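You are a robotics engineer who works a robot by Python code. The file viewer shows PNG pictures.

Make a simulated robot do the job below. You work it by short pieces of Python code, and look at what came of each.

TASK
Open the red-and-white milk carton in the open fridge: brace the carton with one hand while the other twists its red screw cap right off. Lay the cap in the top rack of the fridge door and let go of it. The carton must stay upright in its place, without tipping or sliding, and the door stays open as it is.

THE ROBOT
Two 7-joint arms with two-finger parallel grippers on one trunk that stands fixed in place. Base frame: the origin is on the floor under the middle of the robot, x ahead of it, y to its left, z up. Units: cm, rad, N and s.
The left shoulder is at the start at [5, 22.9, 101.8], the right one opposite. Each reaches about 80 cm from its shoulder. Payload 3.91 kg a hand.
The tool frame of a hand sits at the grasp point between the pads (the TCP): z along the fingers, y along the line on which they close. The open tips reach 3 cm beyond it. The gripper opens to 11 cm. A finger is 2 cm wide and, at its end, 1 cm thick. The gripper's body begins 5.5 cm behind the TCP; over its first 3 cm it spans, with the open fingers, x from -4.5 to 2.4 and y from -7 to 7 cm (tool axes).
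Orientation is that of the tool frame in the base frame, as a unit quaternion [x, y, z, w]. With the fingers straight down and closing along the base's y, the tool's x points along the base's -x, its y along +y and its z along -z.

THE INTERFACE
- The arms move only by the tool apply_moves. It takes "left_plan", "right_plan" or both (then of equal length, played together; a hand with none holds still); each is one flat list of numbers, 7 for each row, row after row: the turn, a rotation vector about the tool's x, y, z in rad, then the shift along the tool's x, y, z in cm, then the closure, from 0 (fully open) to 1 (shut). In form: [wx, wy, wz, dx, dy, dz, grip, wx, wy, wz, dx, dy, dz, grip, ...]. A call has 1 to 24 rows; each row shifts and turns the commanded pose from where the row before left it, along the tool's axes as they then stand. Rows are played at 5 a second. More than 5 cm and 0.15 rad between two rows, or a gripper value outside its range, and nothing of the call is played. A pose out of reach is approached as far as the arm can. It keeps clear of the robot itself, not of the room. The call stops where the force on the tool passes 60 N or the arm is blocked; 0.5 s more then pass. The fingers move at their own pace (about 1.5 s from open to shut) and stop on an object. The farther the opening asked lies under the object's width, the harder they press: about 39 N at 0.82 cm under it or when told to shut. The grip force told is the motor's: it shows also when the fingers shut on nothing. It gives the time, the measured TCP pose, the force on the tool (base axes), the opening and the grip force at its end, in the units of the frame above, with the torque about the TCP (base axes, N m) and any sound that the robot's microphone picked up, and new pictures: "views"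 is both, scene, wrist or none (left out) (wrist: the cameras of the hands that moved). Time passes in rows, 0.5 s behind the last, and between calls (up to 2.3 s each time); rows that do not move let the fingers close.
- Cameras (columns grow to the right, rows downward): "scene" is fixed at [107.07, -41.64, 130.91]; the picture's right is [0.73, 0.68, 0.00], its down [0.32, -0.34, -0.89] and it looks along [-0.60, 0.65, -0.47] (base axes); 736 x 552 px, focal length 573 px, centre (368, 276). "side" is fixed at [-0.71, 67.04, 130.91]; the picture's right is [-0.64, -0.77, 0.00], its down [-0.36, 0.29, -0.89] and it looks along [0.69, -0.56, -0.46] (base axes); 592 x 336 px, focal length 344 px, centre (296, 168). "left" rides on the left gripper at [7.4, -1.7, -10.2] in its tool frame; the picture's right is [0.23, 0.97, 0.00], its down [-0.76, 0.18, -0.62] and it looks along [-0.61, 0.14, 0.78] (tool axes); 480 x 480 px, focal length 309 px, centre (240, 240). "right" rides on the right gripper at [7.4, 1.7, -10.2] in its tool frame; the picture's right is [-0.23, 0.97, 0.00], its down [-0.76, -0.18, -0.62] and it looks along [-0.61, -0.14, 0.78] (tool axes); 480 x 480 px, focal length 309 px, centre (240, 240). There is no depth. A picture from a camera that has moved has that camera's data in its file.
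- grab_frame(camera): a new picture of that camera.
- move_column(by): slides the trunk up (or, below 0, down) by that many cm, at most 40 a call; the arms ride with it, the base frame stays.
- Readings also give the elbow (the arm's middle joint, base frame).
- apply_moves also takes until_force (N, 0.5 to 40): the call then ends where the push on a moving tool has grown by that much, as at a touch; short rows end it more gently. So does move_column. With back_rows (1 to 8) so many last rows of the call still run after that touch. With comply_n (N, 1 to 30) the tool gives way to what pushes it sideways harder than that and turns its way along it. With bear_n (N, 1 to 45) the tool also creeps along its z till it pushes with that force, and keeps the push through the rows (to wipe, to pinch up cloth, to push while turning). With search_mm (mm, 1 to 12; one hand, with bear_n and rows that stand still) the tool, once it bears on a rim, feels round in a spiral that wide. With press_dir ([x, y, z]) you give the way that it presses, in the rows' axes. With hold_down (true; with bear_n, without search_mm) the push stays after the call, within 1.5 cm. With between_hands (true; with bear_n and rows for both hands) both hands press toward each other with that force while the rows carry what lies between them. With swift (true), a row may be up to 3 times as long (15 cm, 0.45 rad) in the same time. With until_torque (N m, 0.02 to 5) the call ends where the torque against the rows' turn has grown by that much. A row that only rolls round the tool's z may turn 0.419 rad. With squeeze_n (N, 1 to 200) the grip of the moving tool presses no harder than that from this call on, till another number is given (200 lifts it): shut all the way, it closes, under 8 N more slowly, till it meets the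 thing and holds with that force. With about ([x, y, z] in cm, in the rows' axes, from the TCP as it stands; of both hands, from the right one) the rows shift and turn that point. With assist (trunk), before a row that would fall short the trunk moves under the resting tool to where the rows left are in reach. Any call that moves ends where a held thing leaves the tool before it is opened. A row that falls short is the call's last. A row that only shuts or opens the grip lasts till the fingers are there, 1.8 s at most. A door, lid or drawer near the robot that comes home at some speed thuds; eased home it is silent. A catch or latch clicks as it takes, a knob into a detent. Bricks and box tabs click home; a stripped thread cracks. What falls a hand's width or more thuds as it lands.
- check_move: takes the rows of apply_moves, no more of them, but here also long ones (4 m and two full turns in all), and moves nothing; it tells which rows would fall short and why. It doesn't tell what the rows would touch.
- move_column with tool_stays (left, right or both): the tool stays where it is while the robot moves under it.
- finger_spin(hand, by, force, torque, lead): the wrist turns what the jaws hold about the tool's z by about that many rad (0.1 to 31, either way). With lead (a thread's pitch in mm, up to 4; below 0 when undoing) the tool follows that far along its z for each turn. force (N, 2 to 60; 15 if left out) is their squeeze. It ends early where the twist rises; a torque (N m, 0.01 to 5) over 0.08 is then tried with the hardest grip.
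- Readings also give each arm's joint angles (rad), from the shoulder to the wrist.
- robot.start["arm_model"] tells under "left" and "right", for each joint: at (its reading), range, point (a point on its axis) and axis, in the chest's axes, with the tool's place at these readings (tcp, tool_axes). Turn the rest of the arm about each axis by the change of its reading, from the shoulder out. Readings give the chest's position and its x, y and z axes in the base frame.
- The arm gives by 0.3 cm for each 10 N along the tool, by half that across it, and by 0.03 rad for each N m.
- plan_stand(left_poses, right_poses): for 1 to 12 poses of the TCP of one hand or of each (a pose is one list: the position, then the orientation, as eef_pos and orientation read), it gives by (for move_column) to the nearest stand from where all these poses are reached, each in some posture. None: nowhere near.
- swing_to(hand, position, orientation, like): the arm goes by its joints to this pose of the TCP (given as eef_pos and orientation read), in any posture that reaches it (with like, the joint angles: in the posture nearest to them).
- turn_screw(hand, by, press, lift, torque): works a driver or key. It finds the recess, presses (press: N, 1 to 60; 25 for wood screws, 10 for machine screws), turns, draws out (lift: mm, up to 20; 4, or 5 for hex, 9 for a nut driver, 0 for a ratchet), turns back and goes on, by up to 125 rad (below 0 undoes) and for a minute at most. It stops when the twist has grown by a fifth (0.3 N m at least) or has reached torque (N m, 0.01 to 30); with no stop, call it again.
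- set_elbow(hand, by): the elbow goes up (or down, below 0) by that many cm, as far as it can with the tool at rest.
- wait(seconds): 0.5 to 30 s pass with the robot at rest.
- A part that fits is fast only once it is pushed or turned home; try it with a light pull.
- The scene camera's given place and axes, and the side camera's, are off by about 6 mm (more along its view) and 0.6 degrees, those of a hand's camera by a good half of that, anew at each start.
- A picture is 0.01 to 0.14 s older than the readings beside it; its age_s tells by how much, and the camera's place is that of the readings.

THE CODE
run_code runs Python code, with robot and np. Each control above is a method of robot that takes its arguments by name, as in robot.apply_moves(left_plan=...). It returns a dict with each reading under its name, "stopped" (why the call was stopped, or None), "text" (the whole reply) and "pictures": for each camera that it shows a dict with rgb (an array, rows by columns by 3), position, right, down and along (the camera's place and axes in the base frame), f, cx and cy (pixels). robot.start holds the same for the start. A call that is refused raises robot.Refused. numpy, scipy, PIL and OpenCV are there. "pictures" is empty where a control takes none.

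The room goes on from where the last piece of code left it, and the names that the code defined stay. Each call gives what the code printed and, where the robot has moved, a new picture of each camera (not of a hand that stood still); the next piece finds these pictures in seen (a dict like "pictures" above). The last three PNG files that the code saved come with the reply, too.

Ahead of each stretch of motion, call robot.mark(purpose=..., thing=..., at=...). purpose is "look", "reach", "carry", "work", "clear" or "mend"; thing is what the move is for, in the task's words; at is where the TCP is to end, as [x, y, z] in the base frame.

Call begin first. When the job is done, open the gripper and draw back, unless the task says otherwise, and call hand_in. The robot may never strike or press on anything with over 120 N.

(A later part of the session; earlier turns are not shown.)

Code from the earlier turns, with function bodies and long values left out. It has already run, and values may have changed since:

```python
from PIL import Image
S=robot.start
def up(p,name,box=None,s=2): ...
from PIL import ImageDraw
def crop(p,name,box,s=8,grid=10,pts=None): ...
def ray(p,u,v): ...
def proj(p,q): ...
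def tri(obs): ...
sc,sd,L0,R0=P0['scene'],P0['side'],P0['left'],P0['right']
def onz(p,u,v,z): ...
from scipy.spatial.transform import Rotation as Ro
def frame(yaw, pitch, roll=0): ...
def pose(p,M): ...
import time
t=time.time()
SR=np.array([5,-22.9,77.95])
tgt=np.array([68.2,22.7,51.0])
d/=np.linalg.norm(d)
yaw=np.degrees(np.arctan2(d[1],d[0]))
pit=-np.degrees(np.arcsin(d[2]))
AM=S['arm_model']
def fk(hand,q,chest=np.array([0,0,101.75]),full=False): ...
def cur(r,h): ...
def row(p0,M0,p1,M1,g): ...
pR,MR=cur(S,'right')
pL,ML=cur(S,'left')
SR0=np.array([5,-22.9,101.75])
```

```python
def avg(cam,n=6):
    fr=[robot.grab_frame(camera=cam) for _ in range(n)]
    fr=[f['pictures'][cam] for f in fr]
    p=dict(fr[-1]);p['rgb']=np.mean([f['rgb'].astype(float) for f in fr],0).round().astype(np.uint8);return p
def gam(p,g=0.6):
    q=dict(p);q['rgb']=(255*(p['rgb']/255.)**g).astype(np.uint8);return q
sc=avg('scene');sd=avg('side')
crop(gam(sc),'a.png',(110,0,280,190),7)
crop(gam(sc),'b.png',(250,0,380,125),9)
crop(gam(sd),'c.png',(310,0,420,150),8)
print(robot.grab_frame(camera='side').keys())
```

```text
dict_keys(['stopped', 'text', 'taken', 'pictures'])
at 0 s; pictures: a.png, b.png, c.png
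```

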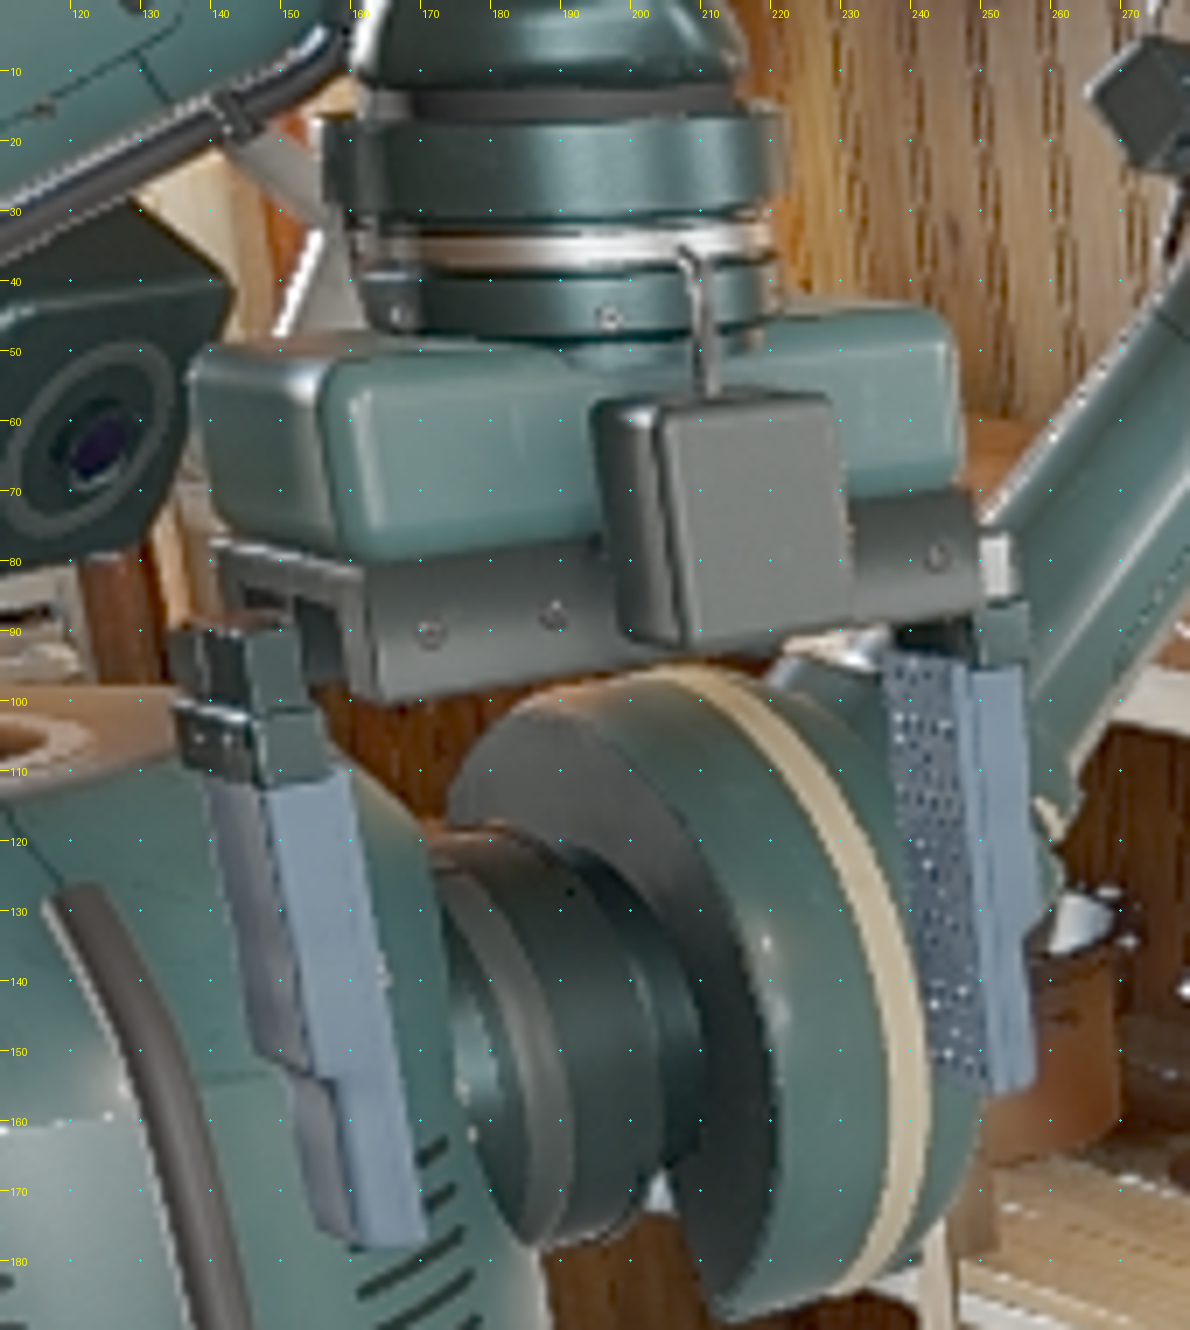

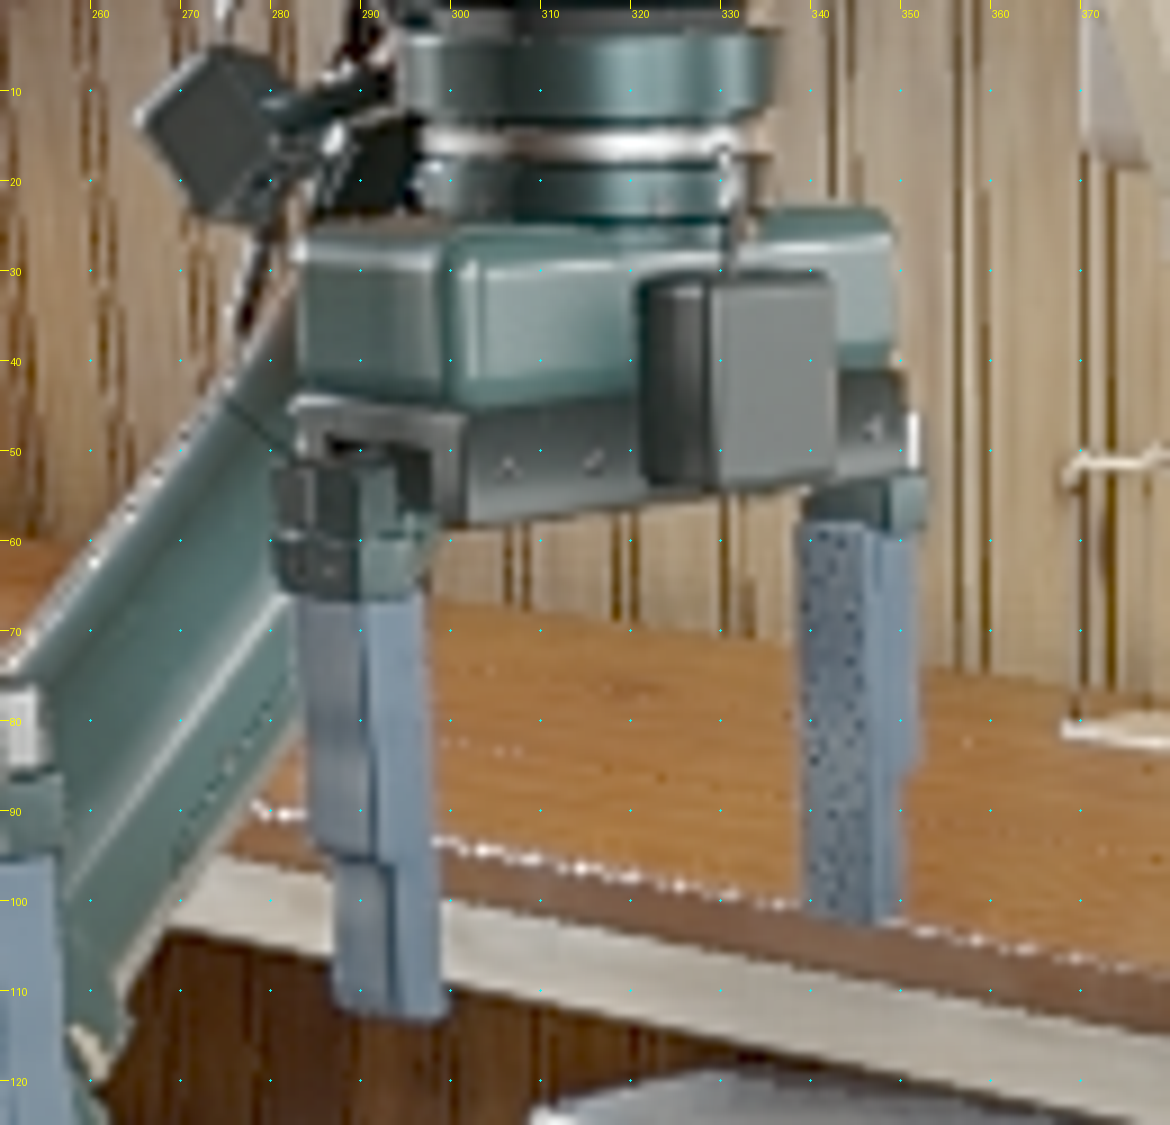

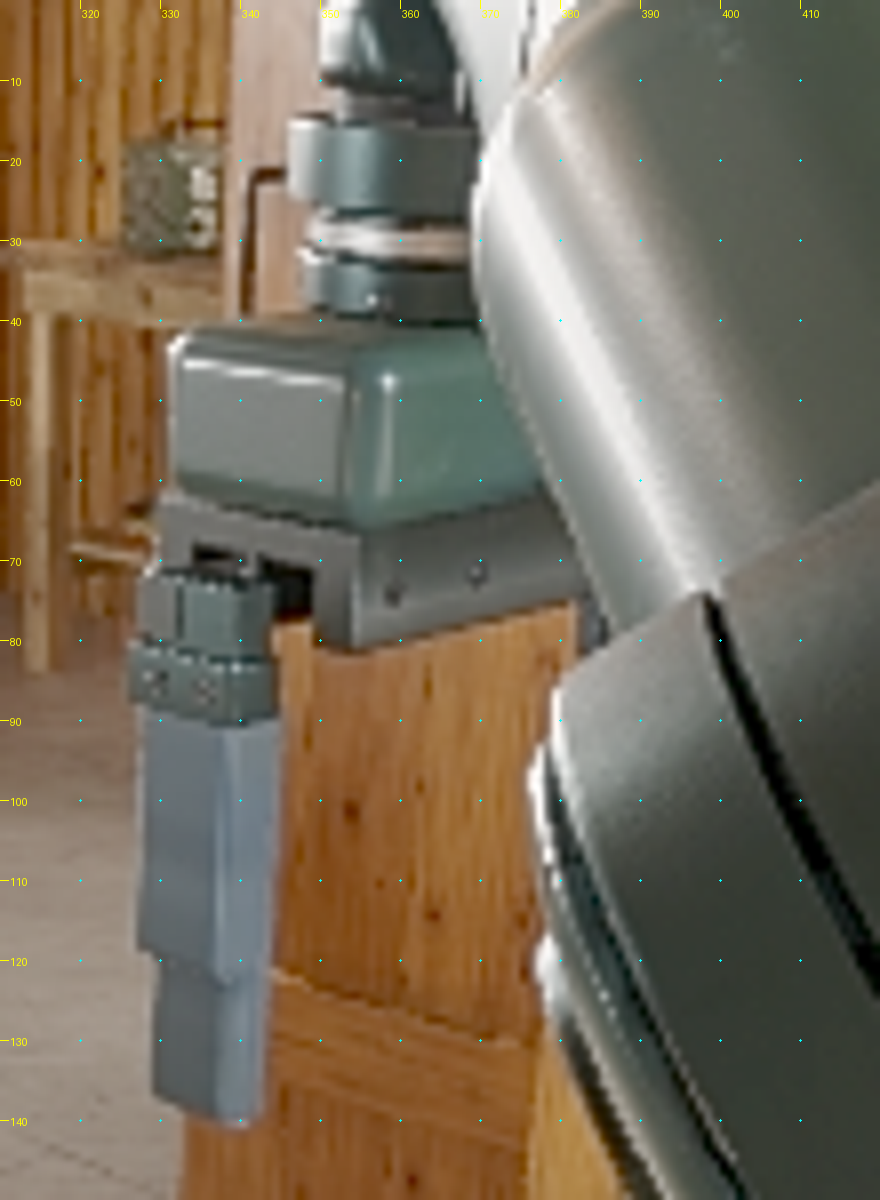

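```python
import itertools
def gboxes(hand,w):
    B={}
    for s,nm in((1,'+'),(-1,'-')):
        def yy(a,b): return sorted([s*(w/2+a),s*(w/2+b)])
        B['tip'+nm]=([-1,1],yy(0,1),[0.3,3])
        B['fin'+nm]=([-1,1],yy(0,1.5),[-4.3,0.3])
        B['car'+nm]=([-1.2,1.2],yy(0,1.55),[-6.5,-4.3])
    B['body']=([-2.4,2.4],[-6,6],[-10.2,-5.5])
    B['box']=([-4.5,-2.4],[-1.7,1.7],[-9.3,-5.8])
    B['fl']=([-3.0,3.0],[-3.0,3.0],[-15,-10.2])
    B['wr']=([-3.6,3.6],[-3.6,3.6],[-22.5,-15])
    out={}
    for k,(x,y,z) in B.items():
        lo=np.array([x[0],y[0],z[0]],float);hi=np.array([x[1],y[1],z[1]],float)
        out[k]=((lo+hi)/2,np.eye(3),(hi-lo)/2)
    s=-1 if hand=='left' else 1
    Rc=np.array([[-0.23*s,0.97,0],[-0.76,-0.18*s,-0.62],[-0.61,-0.14*s,0.78]]).T
    U,_,Vt=np.linalg.svd(Rc);Rc=U@Vt
    out['cam']=(np.array([7.4,1.7*s,-10.2])-1.5*Rc[:,2],Rc,np.array([1.5,1.5,1.5]))
    out['brk']=(np.array([5,1.2*s,-12.]),np.eye(3),np.array([2.2,1.2,0.8]))
    return out
def place(B,p,M): return {k:(p+M@c,M@R,h) for k,(c,R,h) in B.items()}
SG=np.array(list(itertools.product([-1,1],repeat=3)))
ED=[(i,j) for i in range(8) for j in range(i+1,8) if np.sum(SG[i]!=SG[j])==1]
def corners(b): c,R,h=b;return c+(SG*h)@R.T
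def overlay(p,name,box,s,Bs=(),lines=(),g=0.7):
    im=Image.fromarray(gam(p,g)['rgb']).crop(box);im=im.resize((int(im.width*s),int(im.height*s)),Image.BICUBIC)
    d=ImageDraw.Draw(im);cols=[(255,255,0),(0,255,255),(255,0,255),(0,255,0)]
    f=lambda q:tuple((proj(p,q)-box[:2])*s)
    for n,B in enumerate(Bs):
        for b in B.values():
            C=corners(b)
            if np.min((C-p['position'])@p['along'])<1: continue
            for i,j in ED: d.line([f(C[i]),f(C[j])],fill=cols[n%4])
    for l in lines: d.line([f(q) for q in l],fill=(0,255,0))
    im.save(name)
GB=[place(gboxes('right',11),pR,MR),place(gboxes('left',11),pL,ML)]
overlay(sc,'a.png',(110,0,380,190),5,GB)
overlay(sd,'b.png',(310,0,420,150),7,GB)
overlay(L0,'c.png',(0,100,480,400),3,[{k:v for k,v in GB[1].items() if k[:3] in('tip','fin','bod')}])
```

```text
at 0 s; pictures: a.png, b.png, c.png
```

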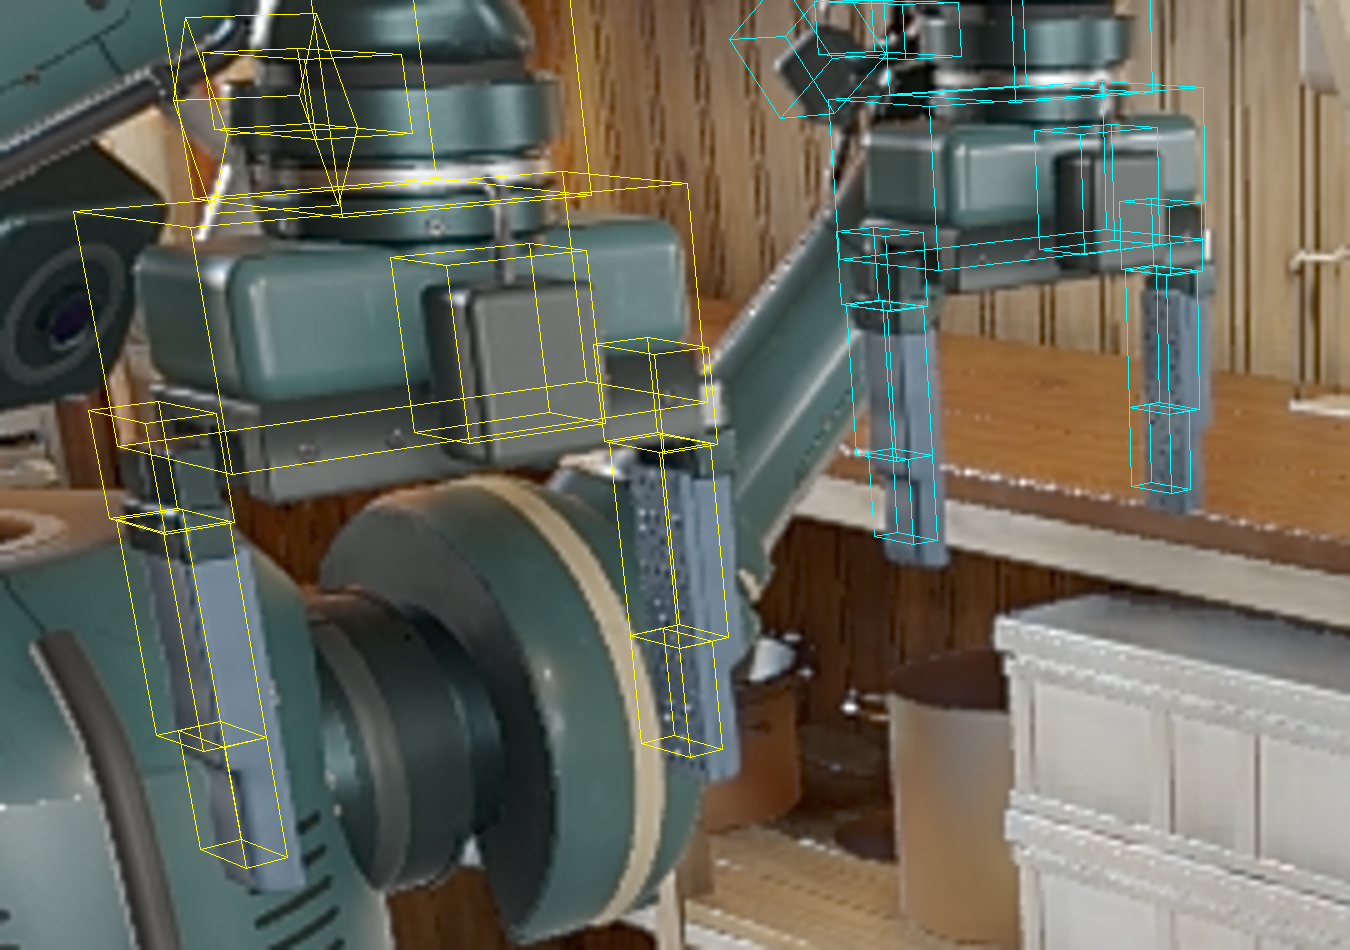

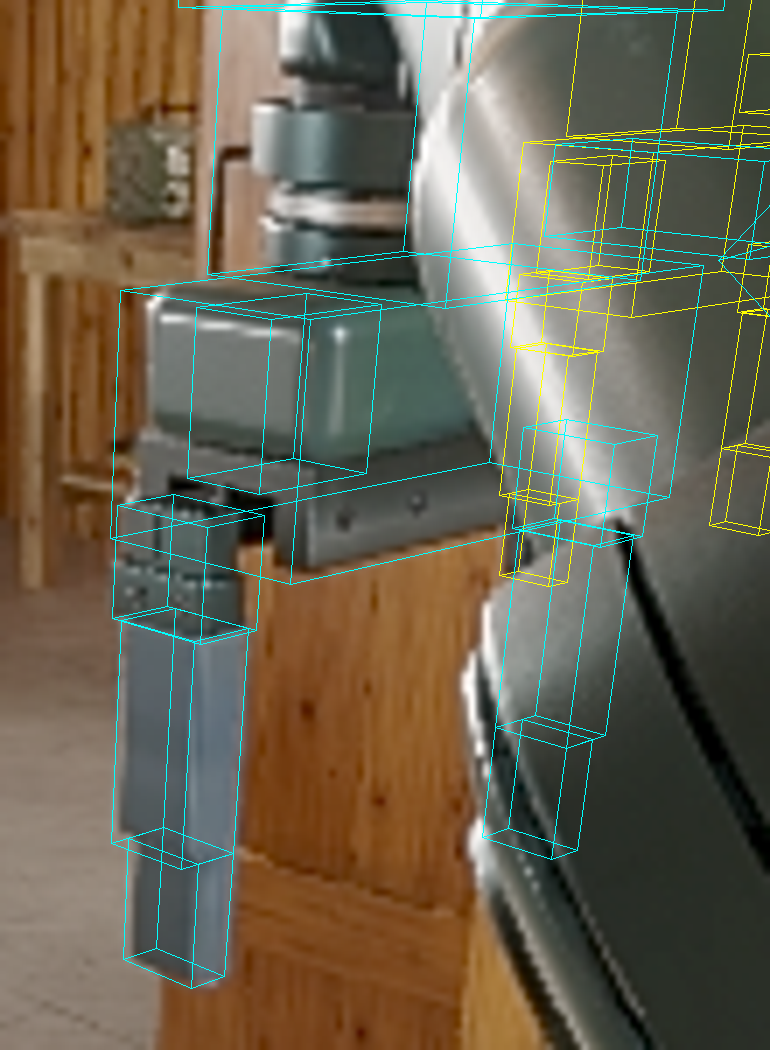

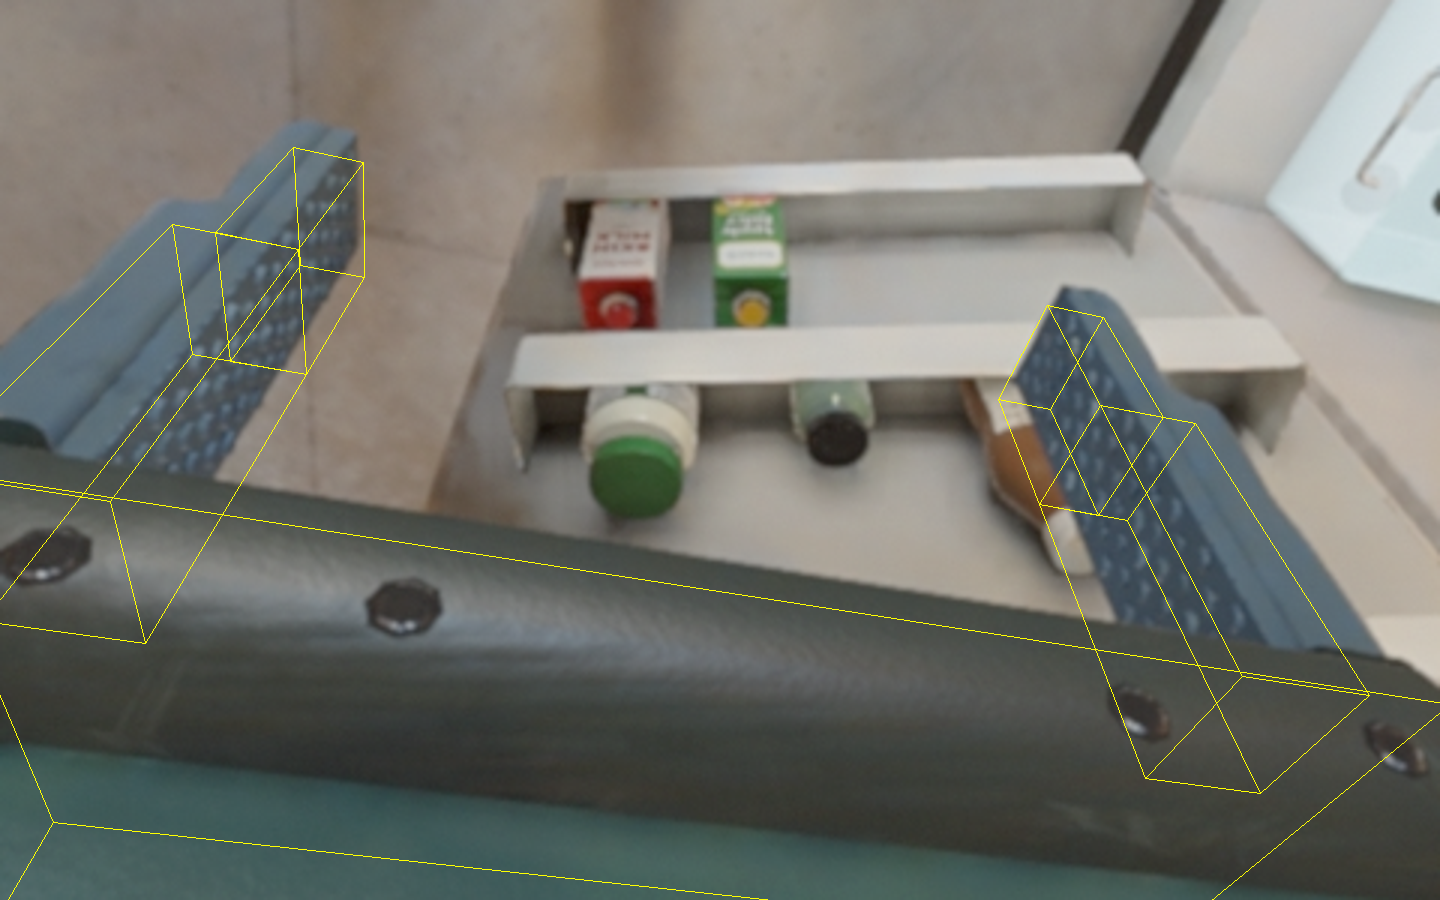

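```python
from scipy.optimize import minimize, least_squares
def gboxes(hand,w):
    B={}
    for s,nm in((1,'+'),(-1,'-')):
        def yy(a,b): return sorted([s*(w/2+a),s*(w/2+b)])
        B['tip'+nm]=([-1,1],yy(0,1),[0.3,3])
        B['fin'+nm]=([-1,1],yy(0,1.5),[-4.3,0.3])
        B['car'+nm]=([-1.2,1.2],yy(0,1.55),[-6.5,-4.3])
    B['body']=([-2.35,2.35],[-5.7,5.7],[-9.9,-5.5])
    B['box']=([-4.5,-2.35],[-1.7,1.7],[-9.2,-5.8])
    B['fl']=([-2.9,2.9],[-1.3,1.3],[-15,-9.9]);B['fl2']=([-1.3,1.3],[-2.9,2.9],[-15,-9.9]);B['fl3']=([-2.3,2.3],[-2.3,2.3],[-15,-9.9])
    B['wr']=([-3.4,3.4],[-3.4,3.4],[-22.5,-15])
    out={}
    for k,(x,y,z) in B.items():
        lo=np.array([x[0],y[0],z[0]],float);hi=np.array([x[1],y[1],z[1]],float)
        out[k]=((lo+hi)/2,np.eye(3),(hi-lo)/2)
    s=-1 if hand=='left' else 1
    Rc=np.array([[-0.23*s,0.97,0],[-0.76,-0.18*s,-0.62],[-0.61,-0.14*s,0.78]]).T
    U,_,Vt=np.linalg.svd(Rc);Rc=U@Vt
    out['cam']=(np.array([7.4,1.7*s,-10.2])-1.2*Rc[:,2],Rc,np.array([1.5,1.5,1.5]))
    out['brk']=(np.array([5,1.2*s,-12.]),np.eye(3),np.array([2.2,1.2,0.8]))
    return out
tt=np.linspace(0,1,13)[:,None]
def samp(b):
    C=corners(b);return np.vstack([C[i]+(C[j]-C[i])*tt for i,j in ED])
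def sdf(P,b):
    c,R,h=b;q=np.abs((P-c)@R)-h
    return np.linalg.norm(np.maximum(q,0),axis=1)+np.minimum(q.max(1),0)
def dist(A,B):
    best=(1e9,)
    for X_,Y_,sw in((A,B,0),(B,A,1)):
        ks=list(X_);P=np.vstack([samp(X_[k]) for k in ks])
        for kb,b in Y_.items():
            d=sdf(P,b);i=d.argmin()
            if d[i]<best[0]: best=(round(float(d[i]),2),)+((kb,ks[i//156]) if sw else (ks[i//156],kb))
    return best
DY=15.1;O=np.array([68.6,19.3,0]);RD=Ro.from_euler('z',DY,degrees=True).as_matrix()
def D(n,u,z): return O+RD@np.array([n,u,z])
def Di(p): return RD.T@(np.array(p)-O)
def dbox(n,u,z):
    lo=np.array([n[0],u[0],z[0]]);hi=np.array([n[1],u[1],z[1]]);return (D(*((lo+hi)/2)),RD,(hi-lo)/2)
def env():
    E={'juice':dbox([0.4,7.1],[15.3,22],[30,51.7]),'jcap':dbox([2.4,5],[17.4,20],[51.7,53.3]),'door':dbox([8.4,15],[-4,62],[20,115]),'bot':dbox([0,8.4],[0,59.4],[29.7,36.4])}
    for i in range(5): E['mid%d'%i]=dbox([0,8.4],[i*7,i*7+7],[61.5,68.3])
    return E
E=env();CAP=np.array([70.45,26.8,51.7])
def leftpose(psi,th,roll=180,e=0.6,c=0.4,cap=None):
    cap=CAP if cap is None else cap
    M=frame(DY+psi,th,roll);hd=np.array([np.cos(np.radians(DY+psi)),np.sin(np.radians(DY+psi)),0])
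    low=np.array([1 if roll==180 else -1,0,3.])
    return cap+e*hd+[0,0,c]-M@low,M
for roll in (180,0):
  for th in (10,15,20,25,30,35):
    print(roll,th,[(psi,)+dist(place(gboxes('left',3.6),*leftpose(psi,th,roll)),E) for psi in (-70,-60,-50,-40)])
print(onz(R0,128,195,0),onz(sd,367,235,0),onz(sd,500,322,0),onz(sc,383,367,0),onz(sc,455,405,0))
```

```text
180 10 [(-70, -0.77, 'body', 'jcap'), (-60, -0.79, 'body', 'jcap'), (-50, 0.11, 'body', 'jcap'), (-40, 0.55, 'body', 'juice')]
180 15 [(-70, -0.41, 'wr', 'mid3'), (-60, -0.02, 'body', 'jcap'), (-50, 0.11, 'body', 'jcap'), (-40, 1.3, 'body', 'juice')]
180 20 [(-70, -1.32, 'wr', 'mid3'), (-60, 0.06, 'box', 'mid2'), (-50, 0.41, 'box', 'mid2'), (-40, 0.93, 'box', 'mid1')]
180 25 [(-70, -1.54, 'wr', 'mid3'), (-60, -0.65, 'box', 'mid2'), (-50, -0.31, 'box', 'mid1'), (-40, 0.1, 'box', 'mid1')]
180 30 [(-70, -1.72, 'fl3', 'mid2'), (-60, -0.97, 'box', 'mid1'), (-50, -0.96, 'box', 'mid1'), (-40, -0.48, 'box', 'mid1')]
180 35 [(-70, -2.31, 'fl3', 'mid2'), (-60, -1.59, 'box', 'mid1'), (-50, -1.48, 'box', 'mid1'), (-40, -1.12, 'box', 'mid1')]
0 10 [(-70, -2.8, 'cam', 'mid2'), (-60, -1.75, 'cam', 'mid2'), (-50, -0.11, 'cam', 'mid2'), (-40, 0.55, 'body', 'juice')]
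0 15 [(-70, -3.0, 'cam', 'mid2'), (-60, -2.24, 'cam', 'mid2'), (-50, -0.75, 'cam', 'mid2'), (-40, 0.74, 'cam', 'mid2')]
0 20 [(-70, -2.87, 'cam', 'mid2'), (-60, -1.99, 'cam', 'mid2'), (-50, -1.2, 'cam', 'mid2'), (-40, -0.08, 'cam', 'mid2')]
0 25 [(-70, -2.93, 'cam', 'mid2'), (-60, -1.78, 'cam', 'mid2'), (-50, -1.14, 'cam', 'mid1'), (-40, -0.67, 'cam', 'mid1')]
0 30 [(-70, -2.61, 'brk', 'mid2'), (-60, -1.98, 'cam', 'mid1'), (-50, -1.91, 'cam', 'mid1'), (-40, -1.58, 'cam', 'mid1')]
0 35 [(-70, -2.66, 'brk', 'mid2'), (-60, -1.91, 'cam', 'mid1'), (-50, -1.91, 'cam', 'mid1'), (-40, -1.91, 'cam', 'mid1')]
[ 99.4  -70.79   0.  ] [ 99.16 -70.17   0.  ] [ 21.9  -68.55   0.  ] [-7.79 90.9   0.  ] [24.67 91.53  0.  ]
at 0 s; pictures: none, as the robot has not moved
```

```python
CH=np.array([0,0,77.95])
def ik(hand,p,M,q0,chest=CH,mg=0.01,reg=1e-3):
    rg=np.array(AM[hand]['range']);lo=rg[:,0]+mg;hi=rg[:,1]-mg;q0=np.clip(q0,lo+1e-4,hi-1e-4)
    def f(q):
        t,R=fk(hand,q,chest);return np.r_[t-p,20*Ro.from_matrix(R.T@M).as_rotvec(),reg*(q-q0)]
    s=least_squares(f,q0,bounds=(lo,hi));return s.x,np.linalg.norm(s.fun[:6])
def wmax(w,q2=0.39):
    # largest shoulder-wrist distance toward the wrist point w (right arm)
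    v=w-SR;Dn=np.linalg.norm(v);a=max(0,np.arcsin(v[1]/Dn)-q2-np.arctan2(2,31))
    return 31.06*np.cos(a)+np.sqrt(30.07**2-(31.06*np.sin(a))**2)-Dn
def bracepose(hy,hp,roll,w,fing,con):
    M=frame(DY+hy,hp,roll);C=corners(gboxes('right',w)['tip'+fing]);C=C[C[:,2]>2.9]
    zz=(C@M.T)[:,2];lowp=C[zz<zz.min()+0.02].mean(0)
    return con-M@lowp,M
con=D(0.45+0.6,3.41+0.55,51.7);print(np.linalg.norm(con-SR))
for roll in (0,30,60,90,120,150,180,-150,-120,-90,-60,-30):
  for fing in '+-':
    f=lambda x:-wmax((lambda p,M:p-19*M[:,2])(*bracepose(x[0],x[1],roll,11,fing,con)))
    s=minimize(f,[20,20],method='Nelder-Mead');p,M=bracepose(*s.x,roll,11,fing,con)
    GR=place(gboxes('right',11),p,M)
    res=[(psi,)+dist(place(gboxes('left',3.6),*leftpose(psi,18)),GR) for psi in (-30,-20,-10)]
    print(roll,fing,s.x.round(0),round(-s.fun,2),dist(GR,E),res)
```

```text
82.91649963464276
0 + [42. 15.] 0.57 (6.34, 'body', 'mid0') [(-30, -0.43, 'brk', 'fin-'), (-20, -0.79, 'brk', 'fin-'), (-10, -0.73, 'wr', 'car-')]
0 - [10. 15.] 0.57 (5.89, 'tip+', 'door') [(-30, 0.24, 'tip-', 'tip-'), (-20, -0.19, 'fin-', 'tip-'), (-10, -1.29, 'body', 'car-')]
30 + [39.  7.] 0.71 (4.65, 'tip-', 'mid1') [(-30, -1.0, 'fl3', 'tip-'), (-20, -1.18, 'fl', 'fin-'), (-10, -1.65, 'fl3', 'fin-')]
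30 - [12. 23.] 0.45 (6.15, 'fin-', 'mid0') [(-30, 0.28, 'tip-', 'tip-'), (-20, -0.11, 'fin-', 'tip-'), (-10, -1.32, 'body', 'car-')]
60 + [32.  2.] 0.71 (0.89, 'tip-', 'mid1') [(-30, 0.73, 'tip-', 'tip+'), (-20, 0.3, 'fin-', 'tip+'), (-10, -0.26, 'body', 'box')]
60 - [16. 29.] 0.45 (5.56, 'car-', 'mid0') [(-30, 0.36, 'tip-', 'tip-'), (-20, 0.09, 'fin-', 'tip-'), (-10, -0.77, 'body', 'car-')]
90 + [26.  1.] 0.69 (-1.67, 'tip-', 'mid0') [(-30, 0.26, 'fin-', 'tip+'), (-20, 0.23, 'fin-', 'tip+'), (-10, -0.2, 'body', 'box')]
90 - [26. 31.] 0.42 (5.73, 'car-', 'mid0') [(-30, 0.12, 'fin-', 'tip-'), (-20, -0.03, 'fin-', 'tip-'), (-10, -0.28, 'body', 'car-')]
120 + [19.  2.] 0.71 (-0.06, 'tip-', 'mid0') [(-30, -0.36, 'fin-', 'tip+'), (-20, -0.5, 'fin-', 'tip+'), (-10, -0.32, 'fin-', 'tip+')]
120 - [35. 29.] 0.45 (5.69, 'car-', 'mid0') [(-30, -0.44, 'fin-', 'tip-'), (-20, -0.55, 'fin-', 'tip-'), (-10, -0.6, 'fin-', 'tip-')]
150 + [12.  7.] 0.71 (4.53, 'tip-', 'door') [(-30, -0.01, 'fin-', 'tip+'), (-20, -0.41, 'fin-', 'tip+'), (-10, -0.74, 'body', 'car+')]
150 - [40. 23.] 0.45 (5.51, 'car-', 'mid0') [(-30, -0.01, 'tip-', 'tip-'), (-20, -0.77, 'cam', 'fin+'), (-10, -0.79, 'cam', 'fin+')]
180 + [10. 15.] 0.57 (5.77, 'box', 'mid0') [(-30, 0.24, 'tip-', 'tip+'), (-20, -0.19, 'fin-', 'tip+'), (-10, -1.29, 'body', 'car+')]
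180 - [42. 15.] 0.57 (6.34, 'body', 'mid0') [(-30, -0.43, 'brk', 'fin+'), (-20, -0.79, 'brk', 'fin+'), (-10, -0.73, 'wr', 'car+')]
-150 + [12. 23.] 0.45 (6.15, 'fin+', 'mid0') [(-30, 0.28, 'tip-', 'tip+'), (-20, -0.11, 'fin-', 'tip+'), (-10, -1.32, 'body', 'car+')]
-150 - [39.  7.] 0.71 (4.65, 'tip+', 'mid1') [(-30, -1.0, 'fl3', 'tip+'), (-20, -1.18, 'fl', 'fin+'), (-10, -1.65, 'fl3', 'fin+')]
-120 + [16. 29.] 0.45 (5.56, 'car+', 'mid0') [(-30, 0.36, 'tip-', 'tip+'), (-20, 0.09, 'fin-', 'tip+'), (-10, -0.77, 'body', 'car+')]
-120 - [32.  2.] 0.71 (0.89, 'tip+', 'mid1') [(-30, 0.73, 'tip-', 'tip-'), (-20, 0.3, 'fin-', 'tip-'), (-10, -0.45, 'wr', 'cam')]
-90 + [26. 31.] 0.42 (5.73, 'car+', 'mid0') [(-30, 0.12, 'fin-', 'tip+'), (-20, -0.03, 'fin-', 'tip+'), (-10, -0.49, 'wr', 'cam')]
-90 - [26.  1.] 0.69 (-1.67, 'tip+', 'mid0') [(-30, 0.26, 'fin-', 'tip-'), (-20, 0.23, 'fin-', 'tip-'), (-10, -0.41, 'wr', 'cam')]
-60 + [35. 29.] 0.45 (5.69, 'car+', 'mid0') [(-30, -0.44, 'fin-', 'tip+'), (-20, -0.55, 'fin-', 'tip+'), (-10, -0.6, 'fin-', 'tip+')]
-60 - [19.  2.] 0.71 (-0.06, 'tip+', 'mid0') [(-30, -0.36, 'fin-', 'tip-'), (-20, -0.5, 'fin-', 'tip-'), (-10, -0.32, 'fin-', 'tip-')]
-30 + [40. 23.] 0.45 (5.51, 'car+', 'mid0') [(-30, -0.01, 'tip-', 'tip+'), (-20, -0.77, 'cam', 'fin-'), (-10, -0.79, 'cam', 'fin-')]
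-30 - [12.  7.] 0.71 (4.53, 'tip+', 'door') [(-30, -0.01, 'fin-', 'tip-'), (-20, -0.41, 'fin-', 'tip-'), (-10, -0.74, 'body', 'car-')]
at 0 s; pictures: none, as the robot has not moved
```

```python
def brace2(hy,hp,roll,con,cx=-0.5):
    M=frame(DY+hy,hp,roll);return con-M@np.array([cx,6.5,3]),M
con=D(0.45+0.7,3.41,51.7);print(np.linalg.norm(con-SR))
for roll in (115,120,125):
  for hy,hp in((19,2),(24,2),(28,2),(24,-2)):
    p,M=brace2(hy,hp,roll,con);GR=place(gboxes('right',11),p,M)
    res=[(psi,)+dist(place(gboxes('left',3.6),*leftpose(psi,18)),GR) for psi in (-20,-10,-5,0)]
    print(roll,hy,hp,round(wmax(p-19*M[:,2]),2),dist(GR,E),res)
pB,MB=brace2(24,2,122,con)
rng=np.random.default_rng(0);sols=[]
rg=np.array(AM['right']['range'])
for i in range(25):
    q,e=ik('right',pB,MB,rng.uniform(rg[:,0],rg[:,1]))
    if e<0.05: sols.append(q)
for q in sorted(sols,key=lambda q:q[4]): print(q)
print('left')
for psi in(-45,-25,-5):
    p,M=leftpose(psi,18)
    for q0 in([0.8,0.6,0,1,0,0.5,0],S['left_joint angles'],[0.8,0.6,0,1,0,-0.5,0]):
        q,e=ik('left',p,M,np.array(q0));print(psi,q,round(e,3),fk('left',q,CH,True)[2][3])
```

```text
82.82028457738276
115 19 2 0.8 (0.83, 'tip-', 'mid0') [(-20, 0.92, 'fin-', 'tip+'), (-10, 0.42, 'fin-', 'tip+'), (-5, -0.11, 'body', 'box'), (0, -0.33, 'body', 'body')]
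115 24 2 0.53 (0.65, 'tip-', 'mid0') [(-20, 0.93, 'fin-', 'tip+'), (-10, 0.42, 'fin-', 'tip+'), (-5, 0.3, 'fin-', 'tip+'), (0, -0.06, 'body', 'box')]
115 28 2 0.12 (0.49, 'tip-', 'mid0') [(-20, 0.93, 'fin-', 'tip+'), (-10, 0.42, 'fin-', 'tip+'), (-5, 0.3, 'fin-', 'tip+'), (0, 0.27, 'body', 'box')]
115 24 -2 0.39 (0.97, 'tip-', 'mid0') [(-20, 0.93, 'fin-', 'tip+'), (-10, 0.46, 'fin-', 'tip+'), (-5, 0.34, 'fin-', 'tip+'), (0, 0.13, 'body', 'box')]
120 19 2 0.74 (1.73, 'tip-', 'mid0') [(-20, 0.98, 'fin-', 'tip+'), (-10, 0.49, 'fin-', 'tip+'), (-5, 0.36, 'fin-', 'tip+'), (0, -0.16, 'body', 'body')]
120 24 2 0.4 (1.52, 'tip-', 'mid0') [(-20, 0.98, 'fin-', 'tip+'), (-10, 0.49, 'fin-', 'tip+'), (-5, 0.36, 'fin-', 'tip+'), (0, 0.17, 'body', 'box')]
120 28 2 -0.06 (1.33, 'tip-', 'mid0') [(-20, 0.98, 'fin-', 'tip+'), (-10, 0.49, 'fin-', 'tip+'), (-5, 0.35, 'fin-', 'tip+'), (0, 0.3, 'fin-', 'tip+')]
120 24 -2 0.24 (1.83, 'tip-', 'mid0') [(-20, 0.98, 'fin-', 'tip+'), (-10, 0.52, 'fin-', 'tip+'), (-5, 0.4, 'fin-', 'tip+'), (0, 0.33, 'fin-', 'tip+')]
125 19 2 0.66 (2.6, 'tip-', 'mid0') [(-20, 1.02, 'fin-', 'tip+'), (-10, 0.56, 'fin-', 'tip+'), (-5, 0.44, 'fin-', 'tip+'), (0, -0.1, 'body', 'body')]
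125 24 2 0.26 (2.36, 'tip-', 'mid0') [(-20, 1.03, 'fin-', 'tip+'), (-10, 0.56, 'fin-', 'tip+'), (-5, 0.43, 'fin-', 'tip+'), (0, 0.34, 'fin-', 'tip+')]
125 28 2 -0.26 (2.14, 'tip-', 'mid0') [(-20, 1.03, 'fin-', 'tip+'), (-10, 0.55, 'fin-', 'tip+'), (-5, 0.42, 'fin-', 'tip+'), (0, 0.33, 'fin-', 'tip+')]
125 24 -2 0.06 (2.65, 'tip-', 'mid0') [(-20, 1.03, 'fin-', 'tip+'), (-10, 0.59, 'fin-', 'tip+'), (-5, 0.47, 'fin-', 'tip+'), (0, 0.37, 'fin-', 'tip+')]
[ 1.09 -0.34 -1.11  0.36 -2.34 -0.18  2.16]
[ 1.2  -0.32 -1.68  0.36 -1.56 -0.29  1.99]
[ 1.21 -0.32 -1.72  0.36 -1.51 -0.3   1.99]
[ 1.32 -0.37 -2.3   0.36 -1.   -0.4   2.09]
[ 1.06 -0.36 -0.9   0.36  0.38  0.16 -0.78]
[ 1.07 -0.35 -0.98  0.36  0.56  0.17 -0.87]
[ 1.29 -0.35 -2.15  0.36  2.02  0.38 -1.09]
left
-45 [ 1.09  0.82 -1.35  1.16 -0.59  0.19  1.86] 0.0 [25.13 44.31 67.87]
-45 [-1.14  2.56  0.27  1.44 -1.28 -0.49 -2.83] 5.405 [29.56 39.59 87.07]
-45 [ 0.62  0.32 -0.    1.16  1.15 -0.84 -0.92] 0.0 [23.73 32.52 55.11]
-25 [ 0.57  0.48 -0.39  1.37  0.47 -0.52  0.15] 0.0 [21.66 36.51 55.54]
-25 [-1.14  2.56  0.3   1.47 -0.92 -0.45 -2.99] 6.063 [29.59 39.54 87.1 ]
-25 [ 0.54  0.4  -0.28  1.37  0.49 -0.56  0.01] 0.0 [21.5  34.58 54.37]
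-5 [ 0.51 -0.02  0.03  1.4  -0.26 -0.67  0.22] 0.0 [21.79 22.42 51.82]
-5 [-1.14  2.56  0.53  1.62 -2.85  0.67 -0.92] 7.063 [29.72 39.2  87.35]
-5 [ 0.51  0.07 -0.07  1.4  -0.26 -0.69  0.36] 0.0 [21.8  24.91 51.9 ]
at 0 s; pictures: none, as the robot has not moved
```

```python
robot.mark(purpose='reach',thing='milk carton',at=[47.8,-5.9,90.8])
r=robot.move_column(by=-23.8);print(r['text'])
```

```text
time: 3.4
left_eef_pos: [31.85, 27.0, 90.77]
left_orientation: [-0.002, 1.0, 0.0, 0.001]
left_wrist_force: [-0.1, 0.2, -0.1]
left_torque: [0.02, -0.01, -0.01]
left_opening: 10.99
left_grip_force: 0.1
left_joint angles: [-0.159, 2.313, 0.831, 1.772, -0.689, 1.864, -2.414]
left_elbow: [9.73, 44.82, 99.55]
right_eef_pos: [47.71, -5.75, 90.87]
right_orientation: [0.0, 1.0, 0.001, 0.001]
right_wrist_force: [0.2, -0.5, 0.0]
right_torque: [0.02, 0.0, -0.02]
right_opening: 11.02
right_grip_force: 0.1
right_joint angles: [2.197, 0.164, -1.543, 0.967, -1.103, 2.009, -2.224]
right_elbow: [29.97, -26.04, 96.11]
trunk travel left (down, up): [0.0, 50.3]
chest position: [0.05, 0.05, 78.05]
chest axes: [[1.0, 0.0, -0.0001], [0.0, 1.0, 0.0], [0.0001, 0.0, 1.0]]
at 3 s; pictures: scene, right, left, side
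```

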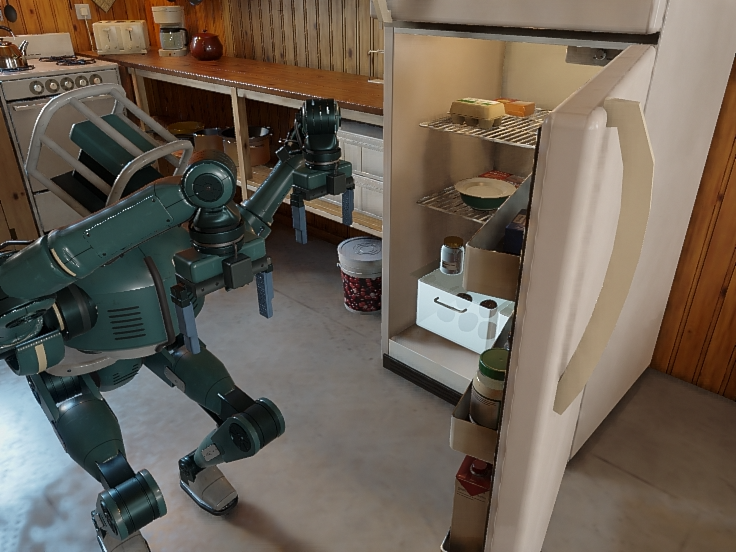

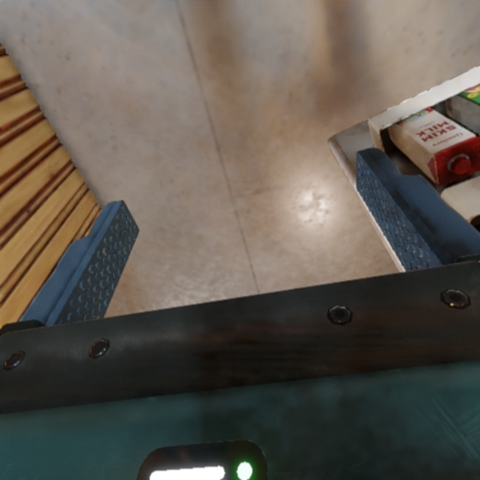

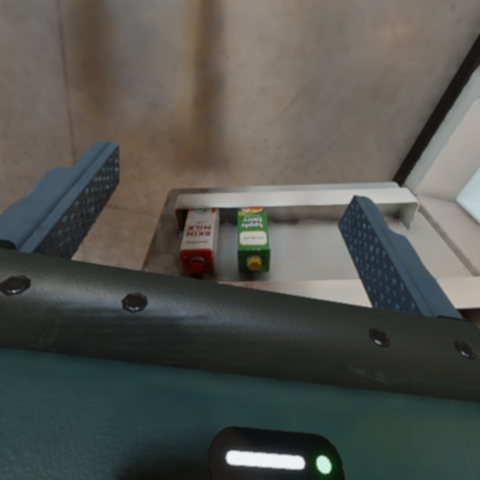

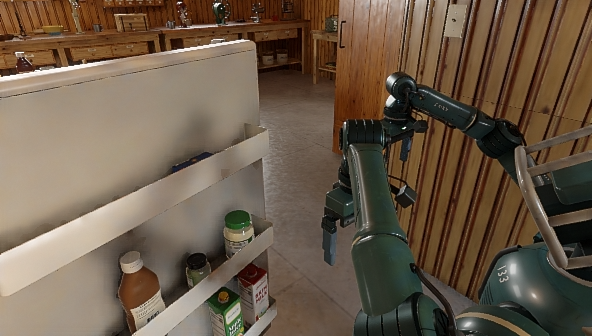

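```python
r1=r;CH=np.array([0,0,78.03]);SR=CH+[5,-22.9,0]
P1={c:avg(c,4) for c in('scene','side','left','right')}
def rows_from(p,M,poses,g):
    out=[]
    for i,(p1,M1) in enumerate(poses):
        out+=row(p,M,p1,M1,g[i] if np.ndim(g) else g);p,M=np.array(p1),M1
    return out
pR,MR=cur(r,'right');pL,ML=cur(r,'left');qR=np.array(r['right_joint angles']);qL=np.array(r['left_joint angles'])
print(fk('right',qR,CH)[0]-pR,fk('left',qL,CH)[0]-pL)
pB,MB=brace2(22,2,120,con)
pPre=pB-7*MB[:,2]+[0,0,1.5]
qPre,e=ik('right',pPre,MB,np.array([1.1,-0.2,-1.2,0.9,0.5,0.5,-1]));print(qPre,e)
qB,e=ik('right',pB,MB,qPre);print(qB,e)
path=[fk('right',qR+(qPre-qR)*s,CH) for s in np.linspace(0,1,15)[1:]]
print(robot.check_move(right_plan=rows_from(pR,MR,path+[(pB,MB)],0))['text'])
for ex in (0.3,0.6,1,1.5,2,3):
    print(ex,robot.check_move(right_plan=rows_from(pR,MR,path+[(pB,MB),(pB+ex*d,MB)],0))['text'])
pl,Ml=leftpose(-45,18);plp=pl-12*Ml[:,2]
print(plp,robot.check_move(left_plan=rows_from(pL,ML,[(plp,Ml),(pl,Ml),leftpose(-10,18)],0.6))['text'])
crop(gam(P1['left'],0.8),'a.png',(165,180,285,295),9)
crop(gam(P1['right'],0.8),'b.png',(350,80,480,230),8)
```

```text
[-0.01 -0.04 -0.09] [-0.05 -0.07 -0.05]
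[ 0.65 -0.2  -0.64  1.15  0.12 -0.25 -0.93] 1.513611055184167e-07
[ 0.99 -0.39 -0.66  0.43  0.16  0.1  -0.86] 2.6841427898396346e-07
every row is in reach
0.3 every row is in reach
0.6 every row is in reach
1 right hand would fall short: row 16 (row 16: the arm is stretched; short by 0.5 cm and 0.0 rad; no clear posture reaches the last pose from here; with assist the robot looks for a place from which the rows are in reach)
1.5 right hand would fall short: row 16 (row 16: joint 2 at its end (1 is at the shoulder); short by 0.8 cm and 0.0 rad; no clear posture reaches the last pose from here; with assist the robot looks for a place from which the rows are in reach)
2 right hand would fall short: row 16 (row 16: the arm is stretched; short by 1.5 cm and 0.0 rad; no clear posture reaches the last pose from here; with assist the robot looks for a place from which the rows are in reach)
3 right hand would fall short: row 16 (row 16: the arm is stretched; short by 2.5 cm and 0.0 rad; no clear posture reaches the last pose from here; with assist the robot looks for a place from which the rows are in reach)
[58.87 33.46 57.69] left hand would fall short: row 2, 3 (row 2: joint 1, 2 at its end (1 is at the shoulder); short by 7.2 cm and 0.0 rad; another posture of the arm reaches the last pose; with assist the robot looks for a place from which the rows are in reach)
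at 3 s; pictures: scene, side, a.png, b.png
```

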